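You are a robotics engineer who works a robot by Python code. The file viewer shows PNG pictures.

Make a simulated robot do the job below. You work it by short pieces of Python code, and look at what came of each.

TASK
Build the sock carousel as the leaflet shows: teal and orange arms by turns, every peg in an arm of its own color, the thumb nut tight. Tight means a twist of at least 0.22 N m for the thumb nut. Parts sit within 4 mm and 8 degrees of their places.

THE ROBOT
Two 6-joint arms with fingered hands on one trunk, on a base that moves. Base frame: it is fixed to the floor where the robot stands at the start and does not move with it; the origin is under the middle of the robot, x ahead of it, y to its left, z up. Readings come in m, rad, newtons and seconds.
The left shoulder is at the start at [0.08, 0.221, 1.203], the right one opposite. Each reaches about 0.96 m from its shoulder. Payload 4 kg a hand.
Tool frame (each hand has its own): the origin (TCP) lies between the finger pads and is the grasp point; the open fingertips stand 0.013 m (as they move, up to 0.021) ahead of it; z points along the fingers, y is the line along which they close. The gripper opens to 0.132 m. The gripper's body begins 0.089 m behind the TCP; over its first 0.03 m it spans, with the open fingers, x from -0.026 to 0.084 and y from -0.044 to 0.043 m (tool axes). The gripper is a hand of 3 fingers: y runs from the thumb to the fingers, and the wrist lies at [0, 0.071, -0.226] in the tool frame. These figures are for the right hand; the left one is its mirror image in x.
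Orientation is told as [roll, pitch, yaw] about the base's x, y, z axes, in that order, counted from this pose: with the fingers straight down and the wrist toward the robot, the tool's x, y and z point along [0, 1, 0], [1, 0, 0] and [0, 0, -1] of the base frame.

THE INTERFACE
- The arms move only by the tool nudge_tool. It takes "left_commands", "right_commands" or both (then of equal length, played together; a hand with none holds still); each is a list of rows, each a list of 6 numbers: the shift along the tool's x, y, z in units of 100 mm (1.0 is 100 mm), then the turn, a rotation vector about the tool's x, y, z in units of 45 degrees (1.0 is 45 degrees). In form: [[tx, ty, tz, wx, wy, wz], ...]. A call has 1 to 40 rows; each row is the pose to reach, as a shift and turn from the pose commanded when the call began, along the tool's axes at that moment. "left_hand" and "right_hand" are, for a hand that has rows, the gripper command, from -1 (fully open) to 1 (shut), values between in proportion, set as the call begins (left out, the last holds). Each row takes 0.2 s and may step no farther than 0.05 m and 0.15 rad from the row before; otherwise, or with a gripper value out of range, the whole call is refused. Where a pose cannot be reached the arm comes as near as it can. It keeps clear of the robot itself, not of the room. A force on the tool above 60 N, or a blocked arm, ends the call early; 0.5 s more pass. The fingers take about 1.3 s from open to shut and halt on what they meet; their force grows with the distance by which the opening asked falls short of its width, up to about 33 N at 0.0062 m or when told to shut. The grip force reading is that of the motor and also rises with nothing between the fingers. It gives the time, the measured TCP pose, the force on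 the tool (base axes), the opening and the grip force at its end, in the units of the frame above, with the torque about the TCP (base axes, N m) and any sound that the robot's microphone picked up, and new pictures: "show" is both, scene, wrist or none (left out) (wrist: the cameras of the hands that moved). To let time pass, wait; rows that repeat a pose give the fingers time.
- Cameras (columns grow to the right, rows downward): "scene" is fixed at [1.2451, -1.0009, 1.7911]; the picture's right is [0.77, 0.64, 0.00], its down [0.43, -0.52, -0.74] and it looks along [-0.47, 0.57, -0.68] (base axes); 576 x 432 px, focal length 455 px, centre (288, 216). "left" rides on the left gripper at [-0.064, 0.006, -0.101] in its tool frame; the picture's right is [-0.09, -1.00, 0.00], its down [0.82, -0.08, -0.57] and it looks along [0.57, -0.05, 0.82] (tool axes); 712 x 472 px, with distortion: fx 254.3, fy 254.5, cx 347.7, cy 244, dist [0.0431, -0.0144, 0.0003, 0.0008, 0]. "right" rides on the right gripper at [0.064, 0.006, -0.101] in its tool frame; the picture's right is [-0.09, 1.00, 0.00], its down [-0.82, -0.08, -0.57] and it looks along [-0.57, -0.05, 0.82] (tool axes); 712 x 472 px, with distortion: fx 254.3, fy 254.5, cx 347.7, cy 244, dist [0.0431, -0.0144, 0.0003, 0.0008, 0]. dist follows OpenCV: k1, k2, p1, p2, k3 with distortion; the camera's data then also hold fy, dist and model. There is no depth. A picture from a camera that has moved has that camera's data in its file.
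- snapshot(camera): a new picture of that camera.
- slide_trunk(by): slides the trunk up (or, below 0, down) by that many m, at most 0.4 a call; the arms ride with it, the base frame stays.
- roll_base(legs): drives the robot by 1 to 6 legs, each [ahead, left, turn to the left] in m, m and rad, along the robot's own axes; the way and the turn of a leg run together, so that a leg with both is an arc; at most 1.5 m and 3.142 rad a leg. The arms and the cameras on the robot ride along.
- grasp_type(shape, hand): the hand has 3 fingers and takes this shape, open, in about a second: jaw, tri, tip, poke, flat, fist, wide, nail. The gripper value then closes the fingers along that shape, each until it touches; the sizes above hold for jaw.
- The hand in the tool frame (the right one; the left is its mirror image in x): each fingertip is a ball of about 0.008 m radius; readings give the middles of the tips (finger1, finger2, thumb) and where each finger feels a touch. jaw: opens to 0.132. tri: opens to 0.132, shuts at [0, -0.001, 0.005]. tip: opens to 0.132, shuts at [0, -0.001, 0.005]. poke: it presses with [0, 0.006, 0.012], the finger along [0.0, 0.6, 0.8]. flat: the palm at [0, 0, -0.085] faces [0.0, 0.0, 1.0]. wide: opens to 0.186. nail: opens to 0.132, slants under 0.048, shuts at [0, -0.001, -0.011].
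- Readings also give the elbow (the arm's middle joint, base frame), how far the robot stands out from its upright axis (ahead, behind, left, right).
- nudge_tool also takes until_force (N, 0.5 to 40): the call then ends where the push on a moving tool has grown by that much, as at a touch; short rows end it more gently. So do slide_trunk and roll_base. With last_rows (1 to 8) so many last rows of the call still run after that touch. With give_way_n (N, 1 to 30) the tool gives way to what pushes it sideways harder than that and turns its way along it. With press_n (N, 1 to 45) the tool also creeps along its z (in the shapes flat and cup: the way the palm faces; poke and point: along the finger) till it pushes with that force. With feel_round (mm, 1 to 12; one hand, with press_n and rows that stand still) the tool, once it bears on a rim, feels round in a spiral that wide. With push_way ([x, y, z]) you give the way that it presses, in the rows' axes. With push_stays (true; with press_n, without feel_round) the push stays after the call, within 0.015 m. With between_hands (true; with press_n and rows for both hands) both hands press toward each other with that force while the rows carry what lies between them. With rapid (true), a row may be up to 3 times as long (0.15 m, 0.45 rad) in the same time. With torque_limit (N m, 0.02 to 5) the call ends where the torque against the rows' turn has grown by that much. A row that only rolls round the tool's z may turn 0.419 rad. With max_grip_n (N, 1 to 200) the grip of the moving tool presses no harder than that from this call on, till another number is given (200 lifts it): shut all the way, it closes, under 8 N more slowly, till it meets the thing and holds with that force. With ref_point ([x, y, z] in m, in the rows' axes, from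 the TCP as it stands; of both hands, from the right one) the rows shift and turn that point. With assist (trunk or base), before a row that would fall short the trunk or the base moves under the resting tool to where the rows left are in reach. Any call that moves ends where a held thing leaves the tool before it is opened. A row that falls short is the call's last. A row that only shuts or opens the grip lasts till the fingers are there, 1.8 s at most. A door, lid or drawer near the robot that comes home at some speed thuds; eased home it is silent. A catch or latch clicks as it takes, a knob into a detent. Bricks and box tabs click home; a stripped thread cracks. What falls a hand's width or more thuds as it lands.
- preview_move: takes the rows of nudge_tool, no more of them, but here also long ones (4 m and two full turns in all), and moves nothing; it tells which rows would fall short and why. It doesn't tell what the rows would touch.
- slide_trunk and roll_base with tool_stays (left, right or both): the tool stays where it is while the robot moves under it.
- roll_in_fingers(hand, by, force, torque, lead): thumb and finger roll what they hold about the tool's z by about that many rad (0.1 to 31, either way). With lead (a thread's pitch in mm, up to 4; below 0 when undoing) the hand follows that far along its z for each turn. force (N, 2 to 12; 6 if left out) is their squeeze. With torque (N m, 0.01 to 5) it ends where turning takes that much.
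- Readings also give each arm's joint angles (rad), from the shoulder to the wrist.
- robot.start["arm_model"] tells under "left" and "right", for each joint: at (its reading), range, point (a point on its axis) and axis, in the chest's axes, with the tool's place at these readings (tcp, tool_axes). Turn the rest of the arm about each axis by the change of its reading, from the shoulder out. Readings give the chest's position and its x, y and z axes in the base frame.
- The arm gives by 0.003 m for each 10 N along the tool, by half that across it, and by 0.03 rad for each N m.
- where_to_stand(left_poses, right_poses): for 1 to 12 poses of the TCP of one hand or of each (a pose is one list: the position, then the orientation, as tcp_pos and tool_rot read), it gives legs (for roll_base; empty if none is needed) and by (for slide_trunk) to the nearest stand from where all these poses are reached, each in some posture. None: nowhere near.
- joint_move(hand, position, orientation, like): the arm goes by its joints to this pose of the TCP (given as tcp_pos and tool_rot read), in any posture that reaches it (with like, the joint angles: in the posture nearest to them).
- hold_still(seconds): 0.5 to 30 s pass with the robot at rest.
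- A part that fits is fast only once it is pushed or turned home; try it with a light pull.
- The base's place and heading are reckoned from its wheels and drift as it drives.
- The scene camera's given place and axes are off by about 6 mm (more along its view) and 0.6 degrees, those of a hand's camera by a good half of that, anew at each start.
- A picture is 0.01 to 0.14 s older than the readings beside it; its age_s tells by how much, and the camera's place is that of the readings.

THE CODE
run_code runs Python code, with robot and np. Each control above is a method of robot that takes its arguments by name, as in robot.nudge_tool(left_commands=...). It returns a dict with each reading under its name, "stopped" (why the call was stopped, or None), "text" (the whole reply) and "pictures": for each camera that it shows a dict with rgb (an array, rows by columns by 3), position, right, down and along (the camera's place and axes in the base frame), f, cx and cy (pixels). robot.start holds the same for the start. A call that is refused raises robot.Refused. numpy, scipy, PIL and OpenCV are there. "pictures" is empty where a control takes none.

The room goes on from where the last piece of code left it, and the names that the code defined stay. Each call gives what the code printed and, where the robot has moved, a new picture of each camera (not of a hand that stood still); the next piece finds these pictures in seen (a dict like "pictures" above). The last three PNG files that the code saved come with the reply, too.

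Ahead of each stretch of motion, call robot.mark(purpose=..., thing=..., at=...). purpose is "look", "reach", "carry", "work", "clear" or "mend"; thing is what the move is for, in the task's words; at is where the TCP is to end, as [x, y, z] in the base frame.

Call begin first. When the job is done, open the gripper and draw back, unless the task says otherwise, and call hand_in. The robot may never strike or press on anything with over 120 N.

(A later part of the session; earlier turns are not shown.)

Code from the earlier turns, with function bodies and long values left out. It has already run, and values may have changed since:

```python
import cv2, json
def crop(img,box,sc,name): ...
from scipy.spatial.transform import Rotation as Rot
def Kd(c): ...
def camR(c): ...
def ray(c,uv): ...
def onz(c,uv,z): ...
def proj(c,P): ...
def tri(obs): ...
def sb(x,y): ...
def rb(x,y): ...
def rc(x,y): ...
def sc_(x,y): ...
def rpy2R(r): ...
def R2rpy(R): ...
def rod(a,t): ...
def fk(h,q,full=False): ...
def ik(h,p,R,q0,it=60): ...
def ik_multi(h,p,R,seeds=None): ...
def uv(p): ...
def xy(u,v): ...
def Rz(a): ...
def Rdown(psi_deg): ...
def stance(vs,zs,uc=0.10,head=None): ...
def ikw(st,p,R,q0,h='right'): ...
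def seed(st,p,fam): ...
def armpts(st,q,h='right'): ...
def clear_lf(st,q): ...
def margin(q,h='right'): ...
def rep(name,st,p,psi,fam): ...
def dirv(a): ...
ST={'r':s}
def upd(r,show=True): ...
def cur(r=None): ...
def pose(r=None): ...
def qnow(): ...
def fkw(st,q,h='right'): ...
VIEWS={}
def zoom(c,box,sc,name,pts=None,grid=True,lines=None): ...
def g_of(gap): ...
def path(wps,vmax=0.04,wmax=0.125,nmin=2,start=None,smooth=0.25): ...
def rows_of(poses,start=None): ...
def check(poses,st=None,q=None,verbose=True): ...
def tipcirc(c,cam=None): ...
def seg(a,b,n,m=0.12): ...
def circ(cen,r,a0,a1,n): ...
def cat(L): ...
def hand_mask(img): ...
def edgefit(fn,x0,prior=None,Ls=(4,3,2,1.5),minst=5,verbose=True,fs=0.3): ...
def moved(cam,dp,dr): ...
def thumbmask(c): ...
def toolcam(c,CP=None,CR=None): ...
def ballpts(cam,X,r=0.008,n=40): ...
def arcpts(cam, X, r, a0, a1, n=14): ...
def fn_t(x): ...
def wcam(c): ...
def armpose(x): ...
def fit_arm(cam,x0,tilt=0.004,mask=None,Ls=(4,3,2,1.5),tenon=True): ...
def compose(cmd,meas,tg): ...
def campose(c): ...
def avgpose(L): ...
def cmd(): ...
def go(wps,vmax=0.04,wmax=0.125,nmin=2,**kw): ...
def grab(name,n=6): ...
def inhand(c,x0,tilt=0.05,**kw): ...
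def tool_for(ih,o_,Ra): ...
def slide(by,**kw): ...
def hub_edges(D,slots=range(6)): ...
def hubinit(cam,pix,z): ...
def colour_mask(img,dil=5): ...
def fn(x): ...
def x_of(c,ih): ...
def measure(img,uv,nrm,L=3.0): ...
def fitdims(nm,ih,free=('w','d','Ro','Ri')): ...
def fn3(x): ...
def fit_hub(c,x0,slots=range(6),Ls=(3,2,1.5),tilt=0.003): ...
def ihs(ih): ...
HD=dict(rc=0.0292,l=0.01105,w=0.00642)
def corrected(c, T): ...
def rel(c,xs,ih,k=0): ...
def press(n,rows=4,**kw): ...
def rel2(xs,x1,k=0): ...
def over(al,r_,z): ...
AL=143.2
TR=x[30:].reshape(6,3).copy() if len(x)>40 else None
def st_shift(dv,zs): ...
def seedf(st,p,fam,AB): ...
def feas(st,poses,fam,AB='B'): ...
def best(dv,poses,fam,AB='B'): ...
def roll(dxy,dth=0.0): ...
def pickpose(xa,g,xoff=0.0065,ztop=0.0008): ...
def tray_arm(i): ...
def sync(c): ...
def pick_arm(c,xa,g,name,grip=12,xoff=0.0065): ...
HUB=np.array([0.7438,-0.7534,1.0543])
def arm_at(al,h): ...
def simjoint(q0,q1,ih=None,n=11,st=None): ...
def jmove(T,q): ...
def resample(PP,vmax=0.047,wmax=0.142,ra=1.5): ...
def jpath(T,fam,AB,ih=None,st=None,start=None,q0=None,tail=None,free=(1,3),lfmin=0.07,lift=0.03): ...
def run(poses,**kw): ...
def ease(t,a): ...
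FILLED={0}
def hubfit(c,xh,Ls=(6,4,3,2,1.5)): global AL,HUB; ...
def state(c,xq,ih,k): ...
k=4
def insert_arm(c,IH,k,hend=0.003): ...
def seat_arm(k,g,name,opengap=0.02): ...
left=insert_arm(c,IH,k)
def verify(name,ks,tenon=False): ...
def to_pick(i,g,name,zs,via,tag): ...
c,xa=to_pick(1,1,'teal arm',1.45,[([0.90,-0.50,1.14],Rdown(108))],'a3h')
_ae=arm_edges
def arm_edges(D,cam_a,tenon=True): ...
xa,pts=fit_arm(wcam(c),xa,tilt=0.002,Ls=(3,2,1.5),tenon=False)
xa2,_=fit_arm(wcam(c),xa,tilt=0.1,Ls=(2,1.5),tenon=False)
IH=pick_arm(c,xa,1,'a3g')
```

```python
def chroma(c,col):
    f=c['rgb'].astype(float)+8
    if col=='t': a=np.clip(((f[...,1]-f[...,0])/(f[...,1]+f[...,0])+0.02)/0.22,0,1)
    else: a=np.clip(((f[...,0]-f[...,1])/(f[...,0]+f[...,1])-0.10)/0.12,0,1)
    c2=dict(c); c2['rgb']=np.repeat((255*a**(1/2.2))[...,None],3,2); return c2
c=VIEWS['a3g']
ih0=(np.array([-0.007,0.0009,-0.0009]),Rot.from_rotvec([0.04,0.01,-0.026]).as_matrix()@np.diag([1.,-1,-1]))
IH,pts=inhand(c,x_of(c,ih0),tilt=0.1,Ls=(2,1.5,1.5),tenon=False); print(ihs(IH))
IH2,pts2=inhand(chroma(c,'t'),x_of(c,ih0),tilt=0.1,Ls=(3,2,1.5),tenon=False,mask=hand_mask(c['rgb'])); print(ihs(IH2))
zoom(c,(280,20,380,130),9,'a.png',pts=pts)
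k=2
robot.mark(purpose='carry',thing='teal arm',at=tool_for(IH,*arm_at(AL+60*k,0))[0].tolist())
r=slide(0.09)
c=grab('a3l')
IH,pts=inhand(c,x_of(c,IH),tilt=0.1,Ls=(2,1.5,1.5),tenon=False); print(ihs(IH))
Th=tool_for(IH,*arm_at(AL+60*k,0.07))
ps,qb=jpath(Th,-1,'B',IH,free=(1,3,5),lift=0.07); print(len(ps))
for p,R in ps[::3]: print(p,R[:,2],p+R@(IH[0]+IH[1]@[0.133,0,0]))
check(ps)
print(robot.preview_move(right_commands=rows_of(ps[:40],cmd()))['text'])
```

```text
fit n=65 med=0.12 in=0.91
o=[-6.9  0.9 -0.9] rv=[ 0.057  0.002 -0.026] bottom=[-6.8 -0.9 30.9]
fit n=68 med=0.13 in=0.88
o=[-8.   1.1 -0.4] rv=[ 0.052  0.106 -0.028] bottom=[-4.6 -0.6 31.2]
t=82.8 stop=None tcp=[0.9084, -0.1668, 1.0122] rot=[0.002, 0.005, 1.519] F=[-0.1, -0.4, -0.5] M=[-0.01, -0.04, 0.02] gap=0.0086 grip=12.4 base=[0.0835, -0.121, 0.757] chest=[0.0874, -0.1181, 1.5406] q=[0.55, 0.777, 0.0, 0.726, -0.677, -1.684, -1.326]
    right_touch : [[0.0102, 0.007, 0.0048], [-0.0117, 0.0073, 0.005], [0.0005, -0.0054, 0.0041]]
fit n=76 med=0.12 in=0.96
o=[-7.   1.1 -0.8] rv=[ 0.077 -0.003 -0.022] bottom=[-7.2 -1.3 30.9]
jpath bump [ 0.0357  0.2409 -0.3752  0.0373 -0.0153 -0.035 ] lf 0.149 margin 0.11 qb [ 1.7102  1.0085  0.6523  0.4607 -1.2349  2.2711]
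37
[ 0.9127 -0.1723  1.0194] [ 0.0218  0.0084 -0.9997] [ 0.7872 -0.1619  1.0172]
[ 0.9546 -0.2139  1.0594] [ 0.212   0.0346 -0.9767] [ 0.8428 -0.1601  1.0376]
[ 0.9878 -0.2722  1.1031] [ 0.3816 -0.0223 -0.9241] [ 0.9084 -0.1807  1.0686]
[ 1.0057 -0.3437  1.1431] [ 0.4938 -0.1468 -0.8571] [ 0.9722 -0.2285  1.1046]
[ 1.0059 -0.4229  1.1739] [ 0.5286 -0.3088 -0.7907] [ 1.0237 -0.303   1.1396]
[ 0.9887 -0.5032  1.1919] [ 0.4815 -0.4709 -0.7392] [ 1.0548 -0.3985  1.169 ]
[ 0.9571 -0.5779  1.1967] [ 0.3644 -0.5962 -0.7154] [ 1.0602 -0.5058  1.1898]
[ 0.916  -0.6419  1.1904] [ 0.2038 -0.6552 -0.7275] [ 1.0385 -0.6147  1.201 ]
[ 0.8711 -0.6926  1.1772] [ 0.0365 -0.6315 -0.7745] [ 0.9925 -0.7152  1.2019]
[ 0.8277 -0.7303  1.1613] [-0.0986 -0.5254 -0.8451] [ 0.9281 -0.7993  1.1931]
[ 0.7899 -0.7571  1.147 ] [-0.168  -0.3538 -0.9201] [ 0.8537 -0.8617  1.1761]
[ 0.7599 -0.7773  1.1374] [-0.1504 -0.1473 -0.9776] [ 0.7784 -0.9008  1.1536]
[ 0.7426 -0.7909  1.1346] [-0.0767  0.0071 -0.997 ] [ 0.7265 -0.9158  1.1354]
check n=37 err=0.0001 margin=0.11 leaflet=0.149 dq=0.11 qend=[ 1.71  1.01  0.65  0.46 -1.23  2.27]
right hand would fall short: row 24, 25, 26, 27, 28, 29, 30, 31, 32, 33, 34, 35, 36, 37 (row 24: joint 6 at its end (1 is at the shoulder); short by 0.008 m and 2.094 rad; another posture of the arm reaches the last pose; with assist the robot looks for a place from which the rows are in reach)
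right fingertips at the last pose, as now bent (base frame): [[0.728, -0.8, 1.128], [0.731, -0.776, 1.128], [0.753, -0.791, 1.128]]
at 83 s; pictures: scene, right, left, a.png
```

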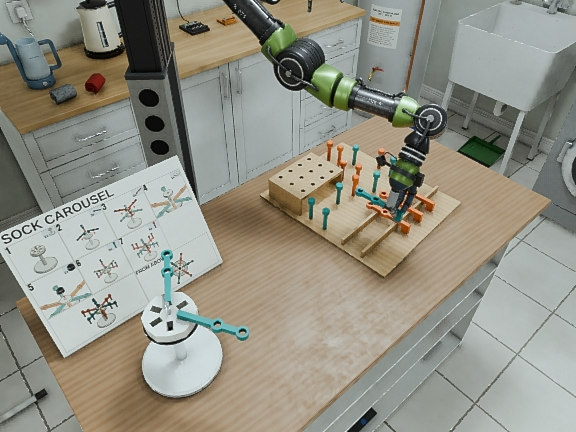

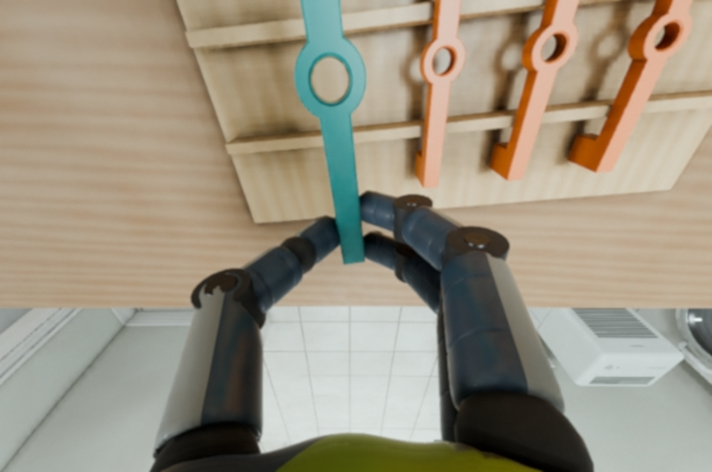

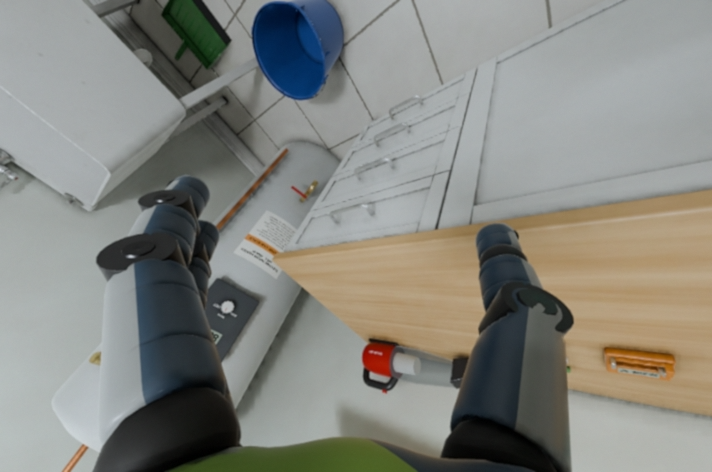

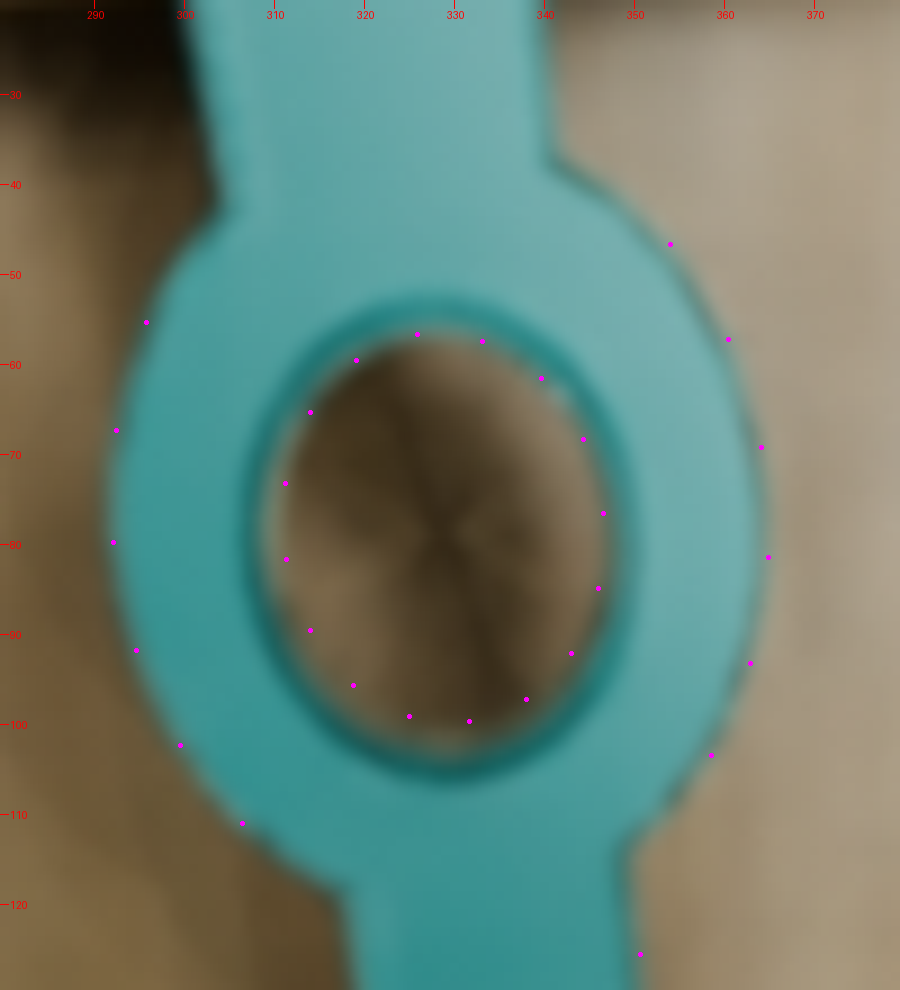

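```python
def rows_of(poses,start=None):
    p0,R0_=cmd() if start is None else start; out=[]; prev=np.zeros(3)
    for p,R in poses:
        v=Rot.from_matrix(R0_.T@R).as_rotvec(); n=np.linalg.norm(v)
        if n>1e-6:
            alt=v*(n-2*np.pi)/n
            if np.linalg.norm(alt-prev)<np.linalg.norm(v-prev): v=alt
        prev=v; out.append(np.r_[R0_.T@(p-p0)/0.1,v/(np.pi/4)].round(5).tolist())
    return out
rw=np.array(rows_of(ps)); print(np.linalg.norm(np.diff(rw[:,3:],axis=0),axis=1)*np.pi/4)
print(robot.preview_move(right_commands=rw.tolist())['text'])
zoom(c,(280,20,380,130),9,'a.png',pts=pts)
```

```text
[0.1269 0.1384 0.1384 0.1384 0.1384 0.1384 0.1384 0.1384 0.1384 0.1385 0.1385 0.1385 0.1385 0.1386 0.1386 0.1387 0.1388 0.139  0.1392 0.1396 0.14   0.1407
 0.1416 0.1428 0.1445 0.1467 0.1497 0.1537 0.1591 0.1662 0.1758 0.1884 0.2051 0.2272 0.2335 0.0924]
every row is in reach
right fingertips at the last pose, as now bent (base frame): [[0.728, -0.8, 1.128], [0.731, -0.776, 1.128], [0.753, -0.791, 1.128]]
at 83 s; pictures: scene, a.png
```

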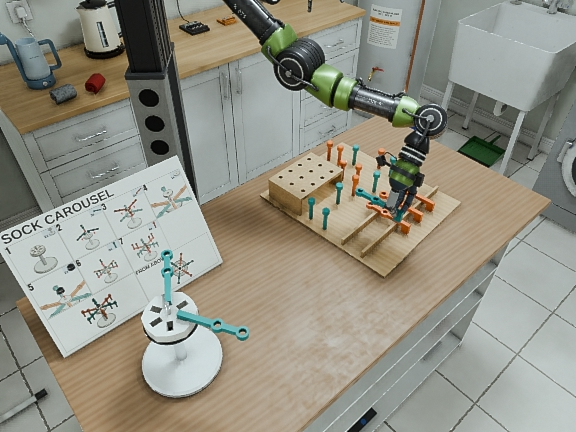

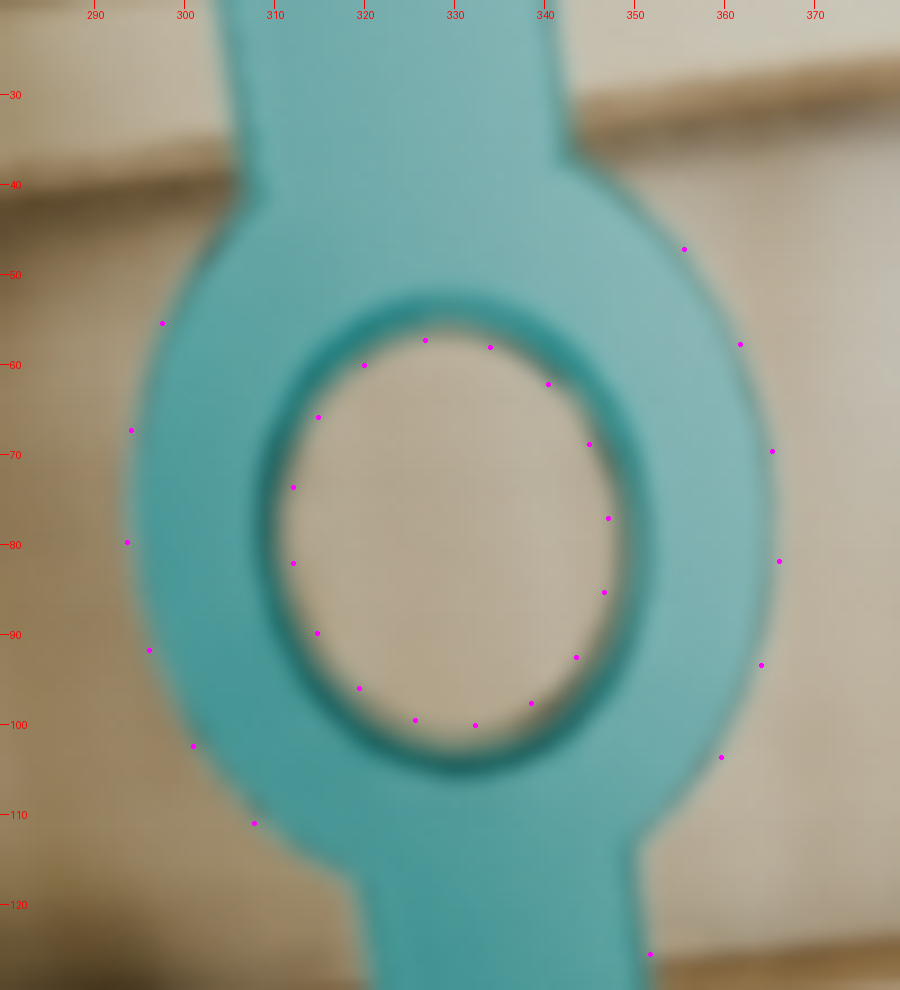

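```python
def runlong(ps,**kw):
    try:
        if len(ps)<=40: return run(ps,**kw)
    except robot.Refused as e: print('refused:',e)
    h=len(ps)//2; run(ps[:h],**kw); return run(ps[h:],**kw)
r=runlong(ps)
c=grab('a3p'); sync(c)
xq,ph=hubfit(c,np.r_[HUB,np.radians(AL),0,0])
IH,pts=inhand(c,x_of(c,IH),tilt=0.1,Ls=(2,1.5,1.5),tenon=False); print(ihs(IH)); state(c,xq,IH,k)
zoom(c,(250,20,450,300),4.5,'a.png',pts=np.r_[ph,pts])
```

```text
check n=37 err=0.0001 margin=0.11 leaflet=0.149 dq=0.11 qend=[ 1.71  1.01  0.65  0.46 -1.23  2.27]
t=91.4 stop=None tcp=[0.7431, -0.7904, 1.1313] rot=[0.005, -0.084, 2.997] F=[-0.2, 0.2, -1.0] M=[0.0, -0.02, 0.01] gap=0.0088 grip=12.2 base=[0.0835, -0.121, 0.757] chest=[0.087, -0.1213, 1.5427] q=[1.709, 1.0, 0.0, 0.66, 0.456, -1.236, 2.274]
    right_touch : [[0.0114, 0.0057, 0.0054], [-0.0124, 0.0068, 0.0038], [-0.0002, -0.0052, 0.0039]]
    right joints allow a turn about the tool's z of : [0.524, -0.175]
   read-cmd mm [ 0.5  0.5 -3.3] mrad [-0.  7. -1.]
sync [ 0.2  0.5 -2.6]
fit n=26 med=0.03 in=1.00
hub [ 0.7452 -0.7539  1.0541  2.5007 -0.0004  0.    ] 143.28
fit n=73 med=0.12 in=0.99
o=[-6.8  0.5 -1.1] rv=[ 0.044 -0.046 -0.028] bottom=[-8.2 -0.8 30.6]
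bottom-slot mm [-0.79  0.46 47.24] turn [-0.036  0.043  0.   ]
at 91 s; pictures: scene, right, a.png
```

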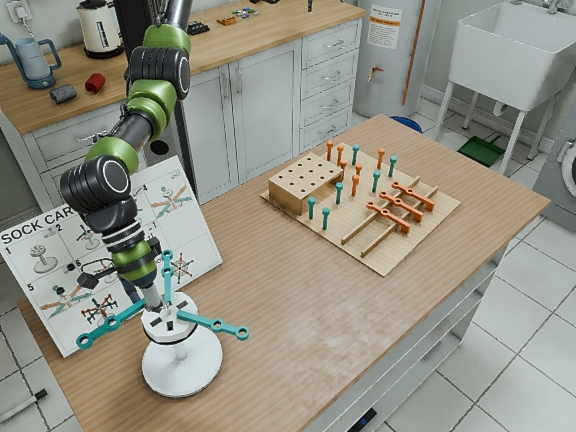

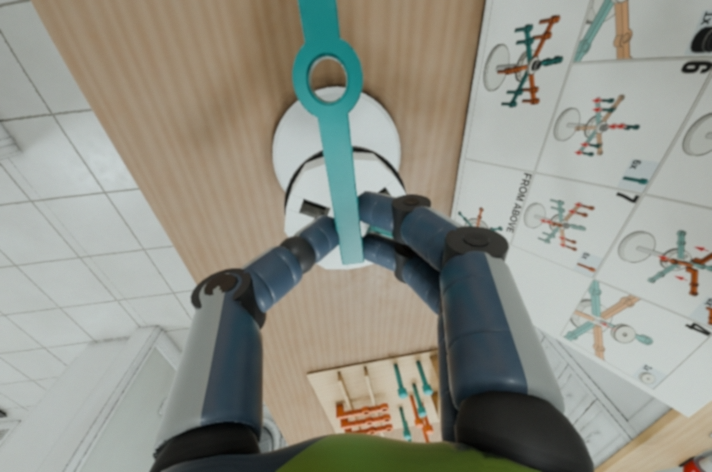

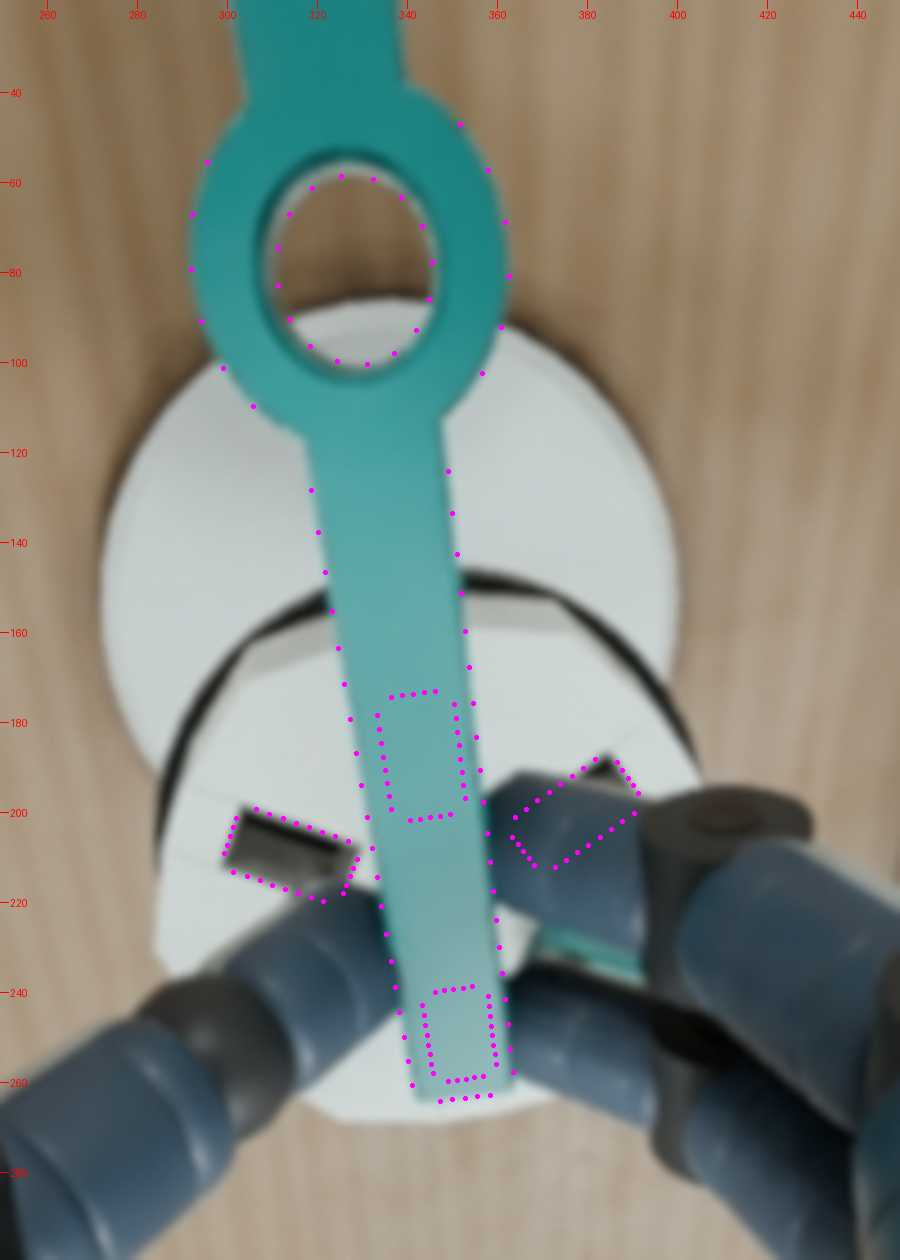

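```python
c=VIEWS['a3p']
zoom(c,(290,35,370,120),11,'a.png',pts=pts)
cam=wcam(c); o_,Ra=armpose(xq)
# hub outline from a clear earlier view
cq_=VIEWS['a1s']; xs_,_=fit_hub(cq_,np.r_[0.7434,-0.7538,1.055,2.5,0,0],slots=[1,2,3,4,5]); w_=wcam(cq_); o1,R1_=armpose(xs_)
zoom(cq_,(205,0,470,250),4.5,'b.png')
for p in [(245.5,35),(223,105),(226,170),(252,205),(453,135),(441,68),(428,57),(395,10),(305,5),(432,182),(420,200)]:
    X=R1_.T@(onz(w_,p,o1[2])-o1); print(p,round(np.hypot(X[0],X[1])*1e3,1),round(np.degrees(np.arctan2(X[1],X[0])),1))
for dz in (0.018,0.020,0.022,0.024):
    X=(onz(cam,[(283.5,205),(289,180),(303,161),(320,149.5),(360,146.5),(380,155),(397,175),(405,193)],o_[2]-dz)-o_)@Ra; print(dz,np.hypot(X[:,0],X[:,1])*1e3)
```

```text
fit n=120 med=0.12 in=1.00
(245.5, 35) 52.7 -149.1
(223, 105) 50.4 -119.8
(226, 170) 53.0 -89.4
(252, 205) 51.2 -67.6
(453, 135) 53.7 90.1
(441, 68) 52.8 119.9
(428, 57) 50.6 127.2
(395, 10) 53.3 149.0
(305, 5) 50.8 -175.4
(432, 182) 50.2 65.0
(420, 200) 50.0 52.7
0.018 [54.096  54.8512 55.7172 56.4547 55.4872 54.6933 52.4404 53.0791]
0.02 [54.3381 54.7185 55.3641 56.0058 55.0658 54.4211 52.478  53.4645]
0.022 [54.598  54.5969 55.0155 55.5577 54.6466 54.1563 52.5312 53.8691]
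0.024 [54.8754 54.4863 54.6713 55.1105 54.2297 53.899  52.6    54.2925]
at 91 s; pictures: a.png, b.png
```

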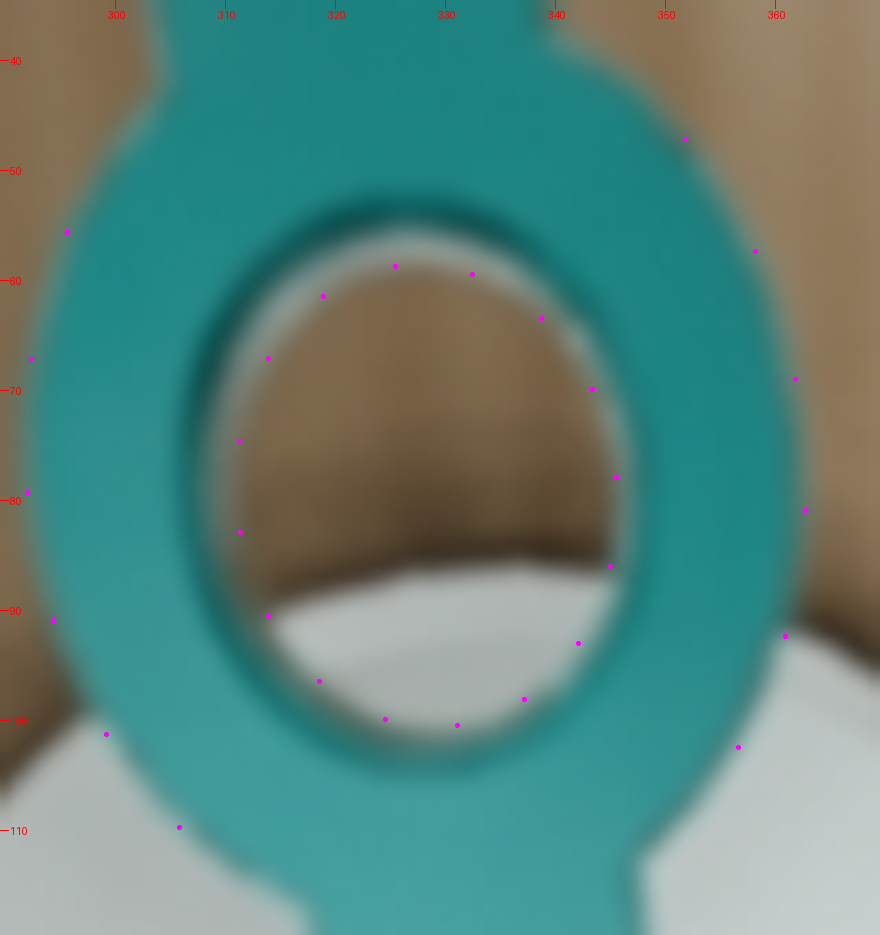

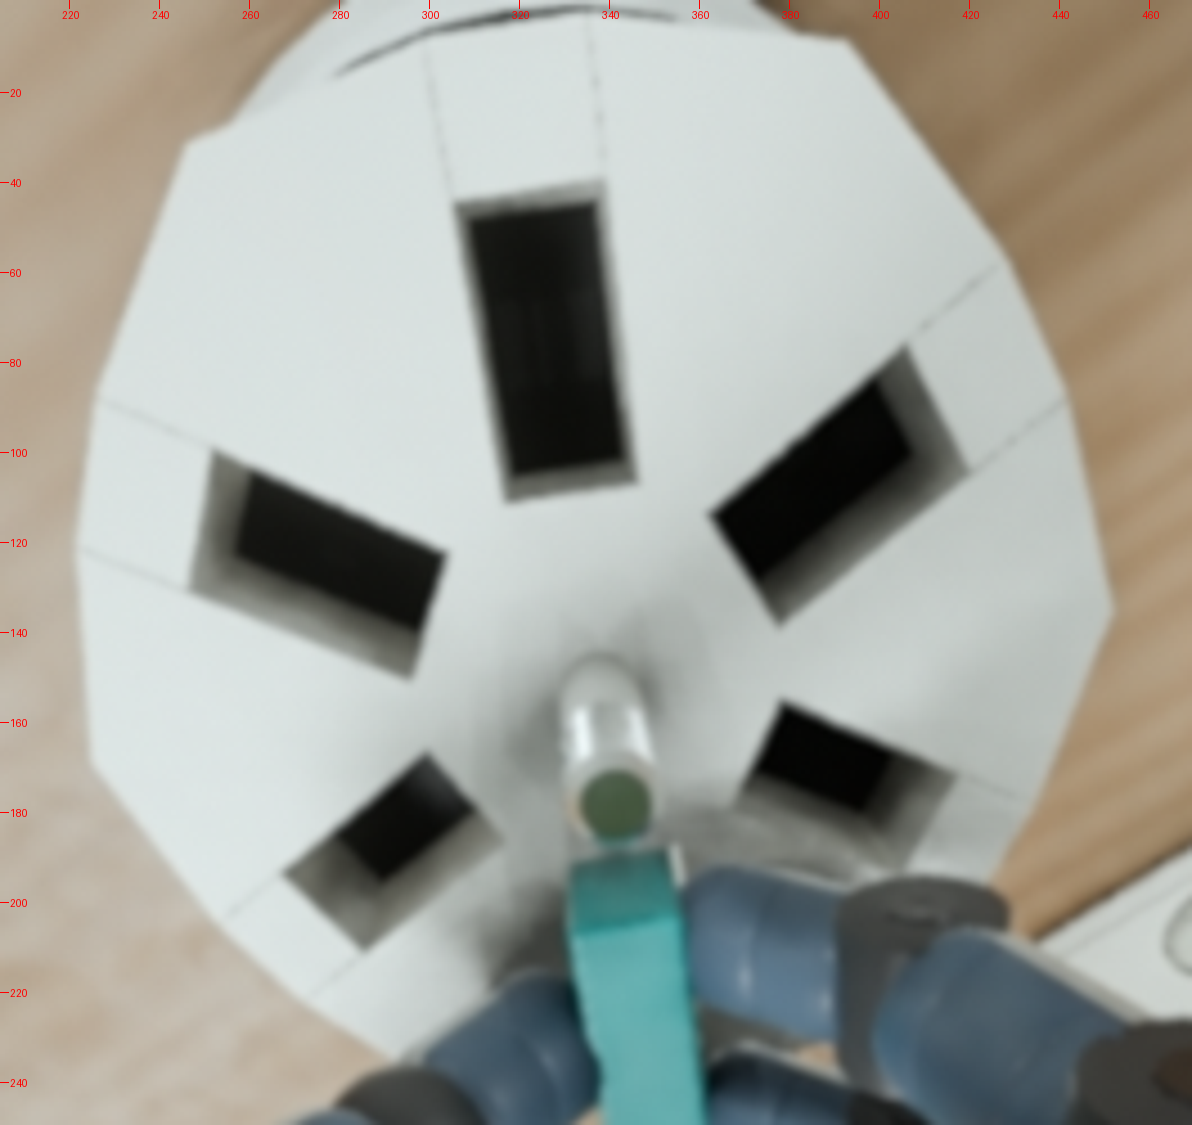

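```python
HD.update(ra=0.050,rv=0.0533,H=0.020)
def rim_edges(D,cam_h):
    V_=[]
    for k in range(6):
        Rk=Rz(k*np.pi/3); V_+=[Rk@[D['ra'],-0.0064,0],Rk@[D['ra'],0.0064,0],Rk@(D['rv']*dirv(30))]
    L=[]
    for a,b in zip(V_,V_[1:]+V_[:1]):
        t=(b-a)/np.linalg.norm(b-a); n=np.array([t[1],-t[0],0]); f=n@(cam_h-(a+b)/2)
        m=3 if np.linalg.norm(b-a)<0.015 else 6
        if f>0.012: L.append(seg(a-[0,0,D['H']],b-[0,0,D['H']],m,0.2))
        elif f<-0.004: L.append(seg(a,b,m,0.2))
    return cat(L)
def finger_mask(c):
    f=c['rgb'].astype(float); m=hand_mask(c['rgb']).astype(np.uint8)
    cam=toolcam(c); T=c['tips']
    for t,kn in ((T[0],[0.012,0.03,-0.022]),(T[1],[-0.012,0.03,-0.022]),(T[2],[0,-0.03,-0.022])):
        for u in np.linspace(0,2,14):
            X=t+u*(np.array([0,kn[1]*0.75,kn[2]])); P=proj(cam,ballpts(cam,X,0.0095+0.003*min(u,1),16)[0]); cv2.fillConvexPoly(m,P.round().astype(np.int32),1)
    return m>0
def fit_hub(c,x0,slots=range(6),Ls=(3,2,1.5),tilt=0.003,free=(),prior_z=None):
    cam=wcam(c); mk=colour_mask(c['rgb'])|finger_mask(c); o_,Ra=armpose(x0); ch_=Ra.T@(cam['position']-o_)
    def fn(x):
        D=dict(HD); D.update(zip(free,x[6:])); L=[rim_edges(D,ch_)]+([hub_edges(D,slots)] if len(slots) else []); X,T=cat(L)
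        o_,Ra=armpose(x); return [(cam,X@Ra.T+o_,T@Ra.T,mk)]
    x=edgefit(fn,np.r_[x0[:6],[HD[k] for k in free]],prior=lambda x:0.2*np.r_[x[4:6]/tilt,(x[2]-x0[2])/(prior_z or 1)],Ls=Ls,fs=0.2,minst=7)
    P=proj(cam,fn(x)[0][1]); ok=~mk[np.clip(P[:,1].round().astype(int),0,471),np.clip(P[:,0].round().astype(int),0,711)]
    return x,P[ok]
for nm,x0,sl in [('a1s',xs_,[1,2,3,4,5]),('a1q',np.r_[0.7438,-0.7535,1.0532,2.5003,0,0],[0,1,2,3,4,5]),('a2q',np.r_[0.746,-0.7548,1.0536,2.4973,0,0],[1,2,3,4,5])]:
    print(nm,fit_hub(VIEWS[nm],x0,sl,free=('ra','rv'),Ls=(2,1.5))[0])
xq2,ph=fit_hub(c,xq,[1,3,5],Ls=(3,2,1.5)); print(xq2,xq)
zoom(c,(270,130,420,280),7,'a.png',pts=ph)
```

```text
fit n=177 med=0.10 in=0.99
a1s [ 0.7433 -0.7538  1.055   2.4998 -0.0021 -0.0022  0.0503  0.0533]
fit n=193 med=0.09 in=0.98
a1q [ 0.7438 -0.7535  1.0532  2.5    -0.005  -0.0009  0.0503  0.0533]
fit n=158 med=0.10 in=0.96
a2q [ 0.746  -0.7548  1.0536  2.4975 -0.0048  0.0023  0.0503  0.0533]
fit n=58 med=0.06 in=0.98
[ 0.7452 -0.7541  1.0546  2.4963 -0.0042  0.0019] [ 0.7452 -0.7539  1.0541  2.5007 -0.0004  0.    ]
at 91 s; pictures: a.png
```

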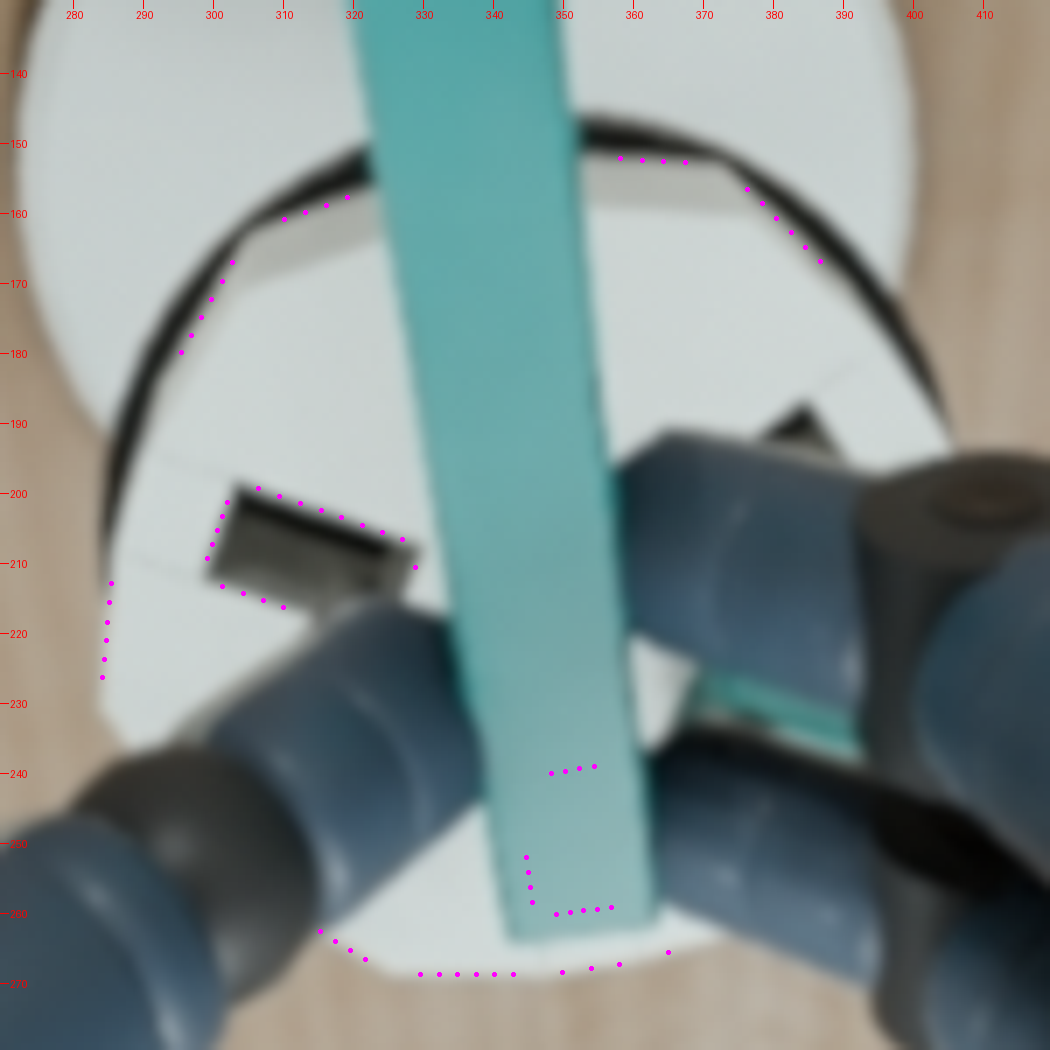

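```python
HD.update(ra=0.0503)
xq=xq2; HUB=xq[:3].copy(); AL=np.degrees(xq[3])
r=go([corrected(c,tool_for(IH,*arm_at(AL+60*k,0.026)))],vmax=0.02)
c=grab('a3q'); xq,ph=hubfit(c,xq,Ls=(4,3,2,1.5))
IH,pts=inhand(c,x_of(c,IH),tilt=0.1,Ls=(2,1.5,1.5),tenon=False); print(ihs(IH)); state(c,xq,IH,k)
zoom(c,(250,30,450,330),4,'a.png',pts=np.r_[ph,pts])
```

```text
check n=5 err=0.0000 margin=0.16 leaflet=0.121 dq=0.03 qend=[ 1.71  0.92  0.68  0.47 -1.13  2.23]
t=92.7 stop=None tcp=[0.7393, -0.7893, 1.092] rot=[0.045, -0.046, 2.994] F=[-0.1, 0.1, -0.1] M=[0.04, 0.02, 0.05] gap=0.0088 grip=11.9 base=[0.0835, -0.121, 0.757] chest=[0.0868, -0.1213, 1.5427] q=[1.71, 0.927, 0.0, 0.679, 0.476, -1.14, 2.22]
    right_touch : [[0.0107, 0.0068, 0.0042], [-0.0117, 0.007, 0.0032], [-0.0003, -0.0056, 0.0041]]
    right joints allow a turn about the tool's z of : [0.524, -0.349]
   read-cmd mm [-1.8  0.6  0.4] mrad [2. 3. 3.]
fit n=71 med=0.07 in=0.94
hub [ 0.7457 -0.7544  1.0535  2.4948 -0.0001  0.0003] 142.94
fit n=67 med=0.13 in=0.88
o=[-6.8  0.4 -1.1] rv=[ 0.033 -0.044 -0.027] bottom=[-8.2 -0.6 30.6]
bottom-slot mm [-0.24 -0.81  7.18] turn [-0.012  0.     0.002]
at 93 s; pictures: scene, right, a.png
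```

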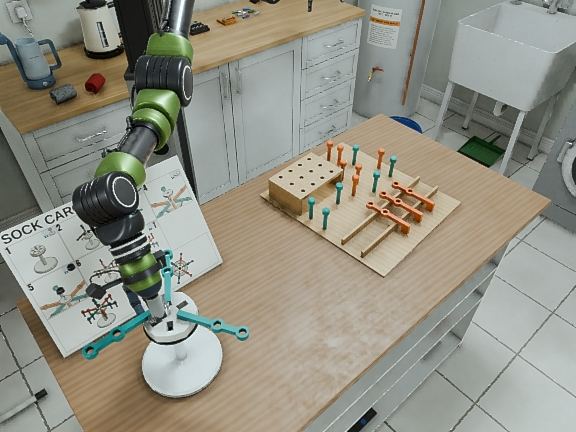

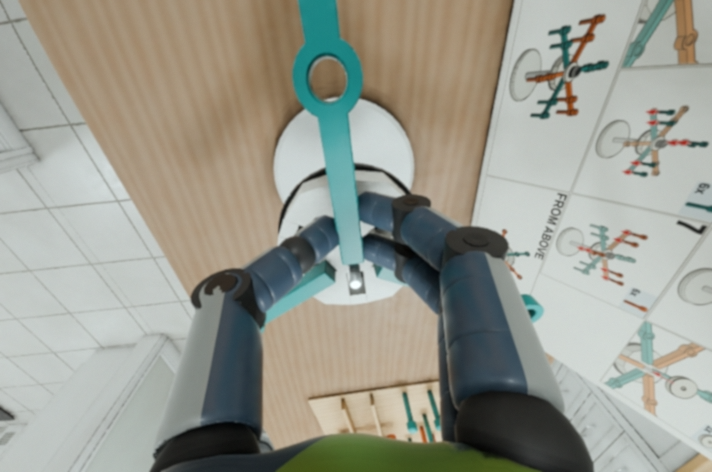

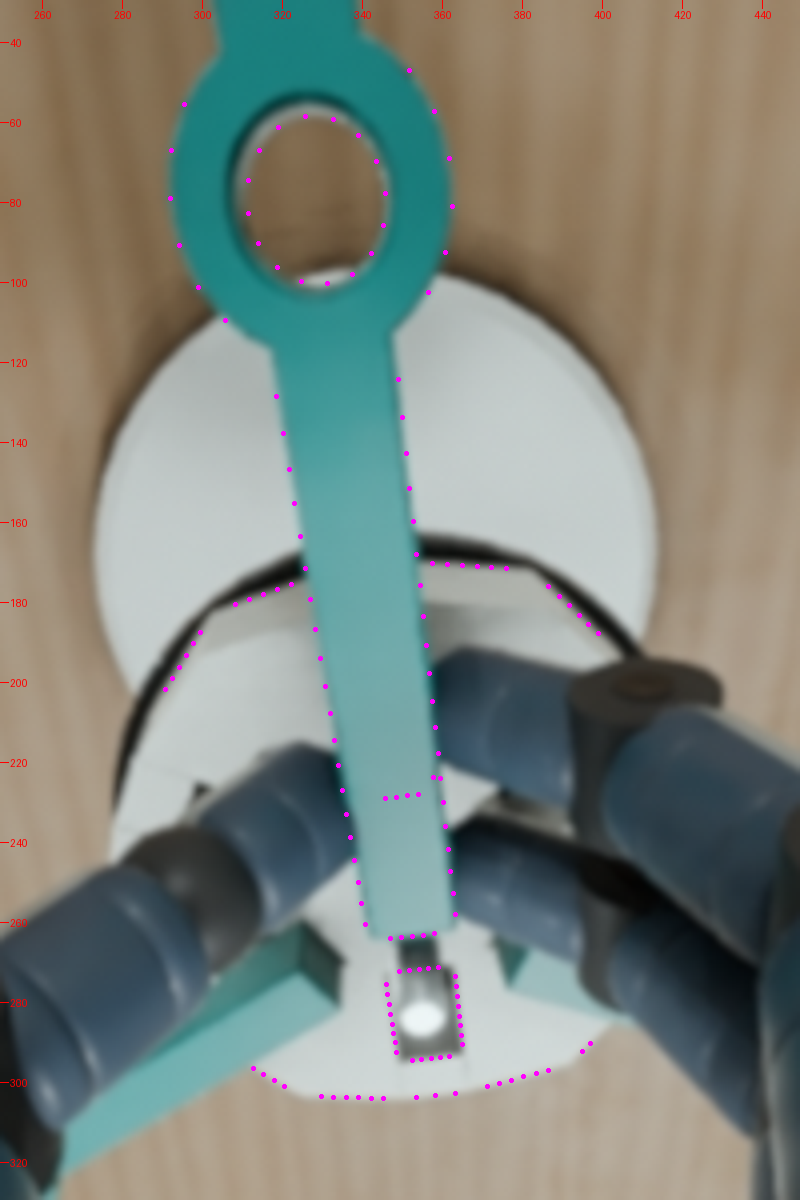

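```python
left=insert_arm(c,IH,k,hend=0.0055)
if left<0.004:
    seat_arm(k,1,'teal arm'); FILLED.add(2)
```

```text
check n=8 err=0.0001 margin=0.16 leaflet=0.117 dq=0.02 qend=[ 1.71  0.93  0.61  0.5  -1.06  2.18]
t=94.3 stop=stopped in row 6 (right hand): the force on the tool changed by as much as was asked; the commanded pose now lies on the row's line, as far along as the tool got tcp=[0.741, -0.7904, 1.0819] rot=[0.045, -0.036, 2.984] F=[-0.1, -0.7, -0.2] M=[0.0, 0.0, 0.04] gap=0.0092 grip=11.5 base=[0.0835, -0.121, 0.757] chest=[0.087, -0.1214, 1.5427] q=[1.712, 0.923, 0.0, 0.658, 0.487, -1.11, 2.211]
    right_touch : [[0.0109, 0.0054, 0.0046], [-0.0126, 0.0066, 0.0042], [0.0003, -0.005, 0.0037]]
    right joints allow a turn about the tool's z of : [0.524, -0.349]
    stopped in row 6 (right hand) : the force on the tool changed by as much as was asked; the commanded pose now lies on the row's line, as far along as the tool got
   read-cmd mm [-0.5 -0.2  0. ] mrad [ 2.  5. -4.]
left to go mm 12.0
at 94 s; pictures: scene, right
```

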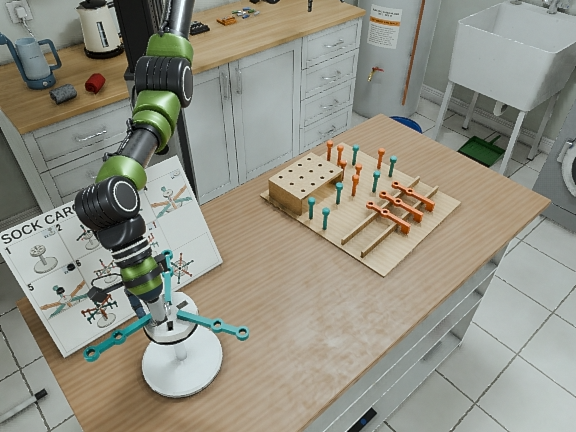

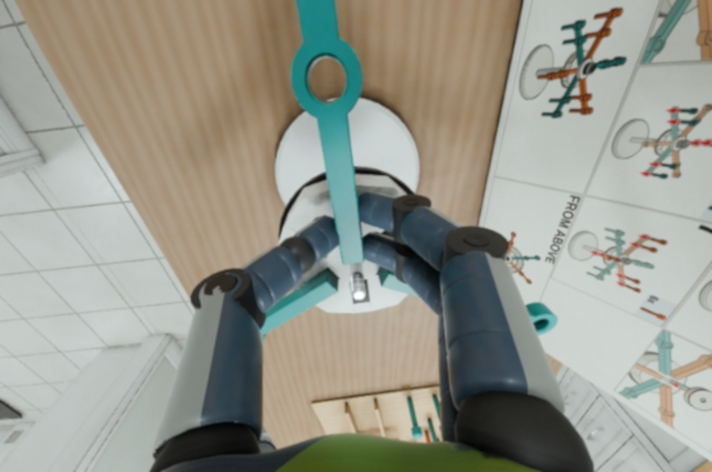

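```python
c=grab('a3s'); xq,ph=hubfit(c,xq,Ls=(4,3,2,1.5))
IH,pts=inhand(c,x_of(c,IH),tilt=0.1,Ls=(2,1.5,1.5),tenon=False); print(ihs(IH)); state(c,xq,IH,k)
zoom(c,(250,30,450,330),4,'a.png',pts=np.r_[ph,pts])
Sx=np.mean([robot.snapshot(camera='scene')['pictures']['scene']['rgb'].astype(float) for i in range(8)],0).astype(np.uint8)
crop(Sx,(125,280,205,350),12,'b.png')
```

```text
fit n=64 med=0.07 in=0.95
hub [ 0.745  -0.7545  1.053   2.498   0.0005  0.0002] 143.12
fit n=66 med=0.17 in=0.82
o=[-6.8  0.5 -1.3] rv=[ 0.022 -0.021 -0.032] bottom=[-7.5 -0.2 30.5]
bottom-slot mm [ 0.49  0.2  -1.93] turn [-0.012 -0.023 -0.002]
at 94 s; pictures: a.png, b.png
```

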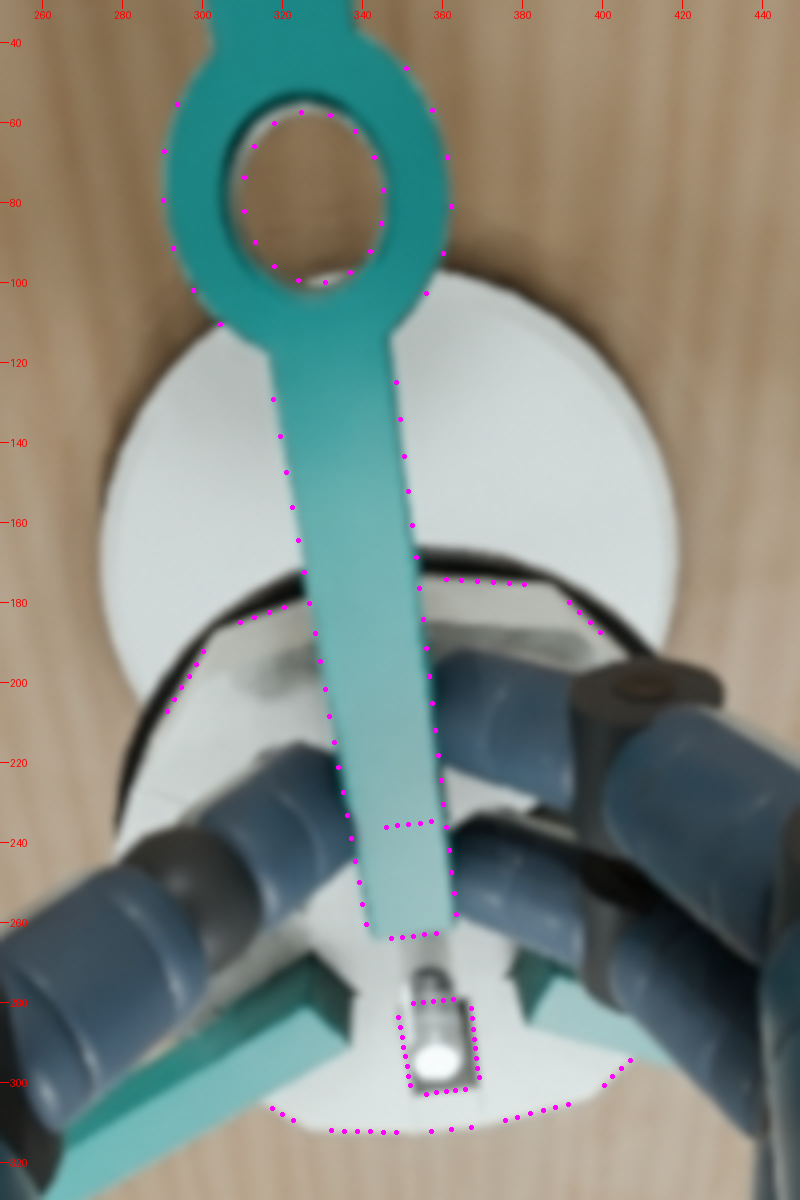

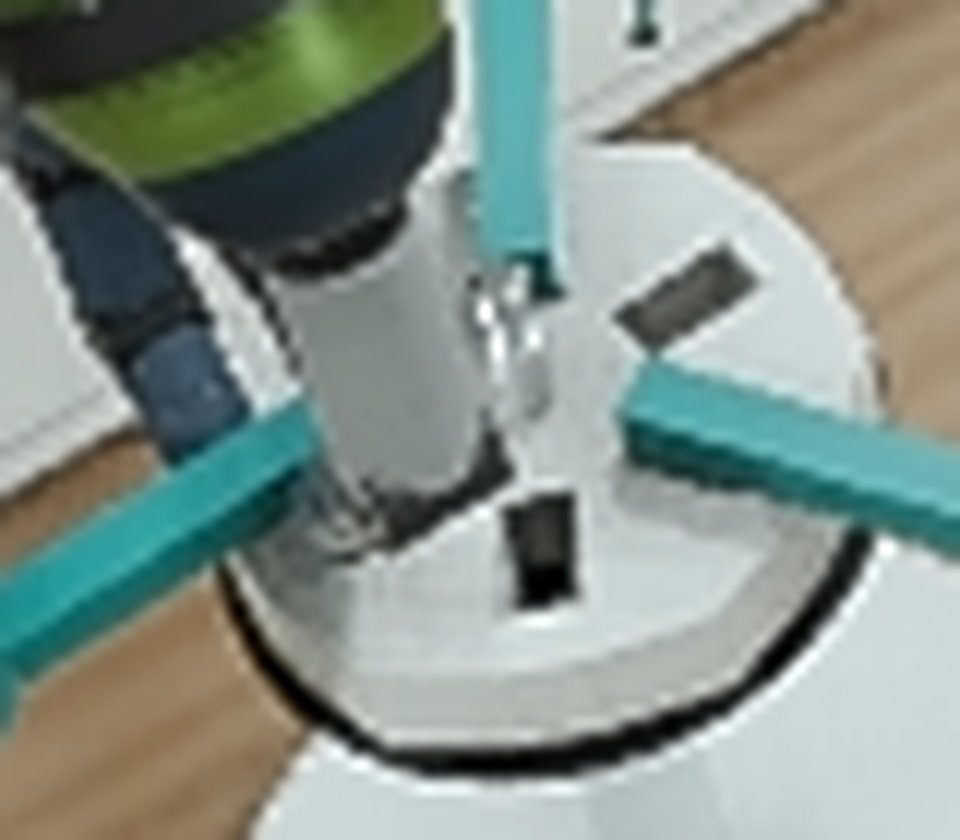

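```python
al=AL+60*k
T1=corrected(c,tool_for(IH,*arm_at(al,0.018))); T2=corrected(c,tool_for(IH,*arm_at(al,0.0055)))
print(T1[0]-cmd()[0])
r=go([T1,T2],vmax=0.003,until_force=4.0)
left=cmd()[0][2]-T2[0][2]; print('left',left)
if left<0.004:
    seat_arm(k,1,'teal arm'); FILLED.add(2)
```

```text
[-0.0006 -0.0001 -0.0002]
check n=7 err=0.0001 margin=0.15 leaflet=0.119 dq=0.03 qend=[ 1.72  0.94  0.58  0.53 -1.06  2.17]
t=96.1 stop=None tcp=[0.7401, -0.7905, 1.0701] rot=[0.025, -0.017, 2.986] F=[0.6, -0.7, -0.5] M=[-0.02, 0.0, 0.03] gap=0.0092 grip=11.7 base=[0.0835, -0.121, 0.757] chest=[0.0869, -0.1214, 1.5427] q=[1.723, 0.941, 0.0, 0.588, 0.532, -1.07, 2.173]
    right_touch : [[0.0116, 0.0062, 0.0064], [-0.0117, 0.0077, 0.0037], [-0.0003, -0.0053, 0.0038]]
    right joints allow a turn about the tool's z of : [0.524, -0.175]
   read-cmd mm [-0.8 -0.2  0.9] mrad [-2. -2. -4.]
left 0.0
check n=6 err=0.0001 margin=0.14 leaflet=0.118 dq=0.03 qend=[ 1.73  0.93  0.65  0.56 -1.14  2.17]
t=98.3 stop=None tcp=[0.7394, -0.7866, 1.0874] rot=[0.002, 0.006, 3.023] F=[-0.1, 0.1, 0.2] M=[0.02, 0.01, 0.01] gap=0.02 grip=0.0 base=[0.0835, -0.121, 0.757] chest=[0.0868, -0.1212, 1.5427] q=[1.733, 0.925, 0.0, 0.663, 0.565, -1.148, 2.164]
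    right joints allow a turn about the tool's z of : [0.524, -0.175]
   read-cmd mm [-1.6  0.9  0.4] mrad [-3. -6.  1.]
check n=10 err=0.0001 margin=0.14 leaflet=0.118 dq=0.01 qend=[ 1.73  0.94  0.58  0.57 -1.09  2.13]
t=101.4 stop=stopped in row 10 (right hand): the force on the tool changed by as much as was asked; the commanded pose now lies on the row's line, as far along as the tool got tcp=[0.7413, -0.7878, 1.0807] rot=[0.003, 0.008, 3.022] F=[0.4, -0.4, 2.6] M=[-0.02, 0.0, 0.01] gap=0.0001 grip=19.8 base=[0.0835, -0.1211, 0.757] chest=[0.0869, -0.1212, 1.5427] q=[1.733, 0.93, 0.0, 0.63, 0.574, -1.121, 2.145]
    right joints allow a turn about the tool's z of : [0.524, -0.175]
    stopped in row 10 (right hand) : the force on the tool changed by as much as was asked; the commanded pose now lies on the row's line, as far along as the tool got
   read-cmd mm [ 0.3 -0.3  0. ] mrad [-4. -8.  0.]
TCP over hub mm 27.7
at 101 s; pictures: scene, right
```

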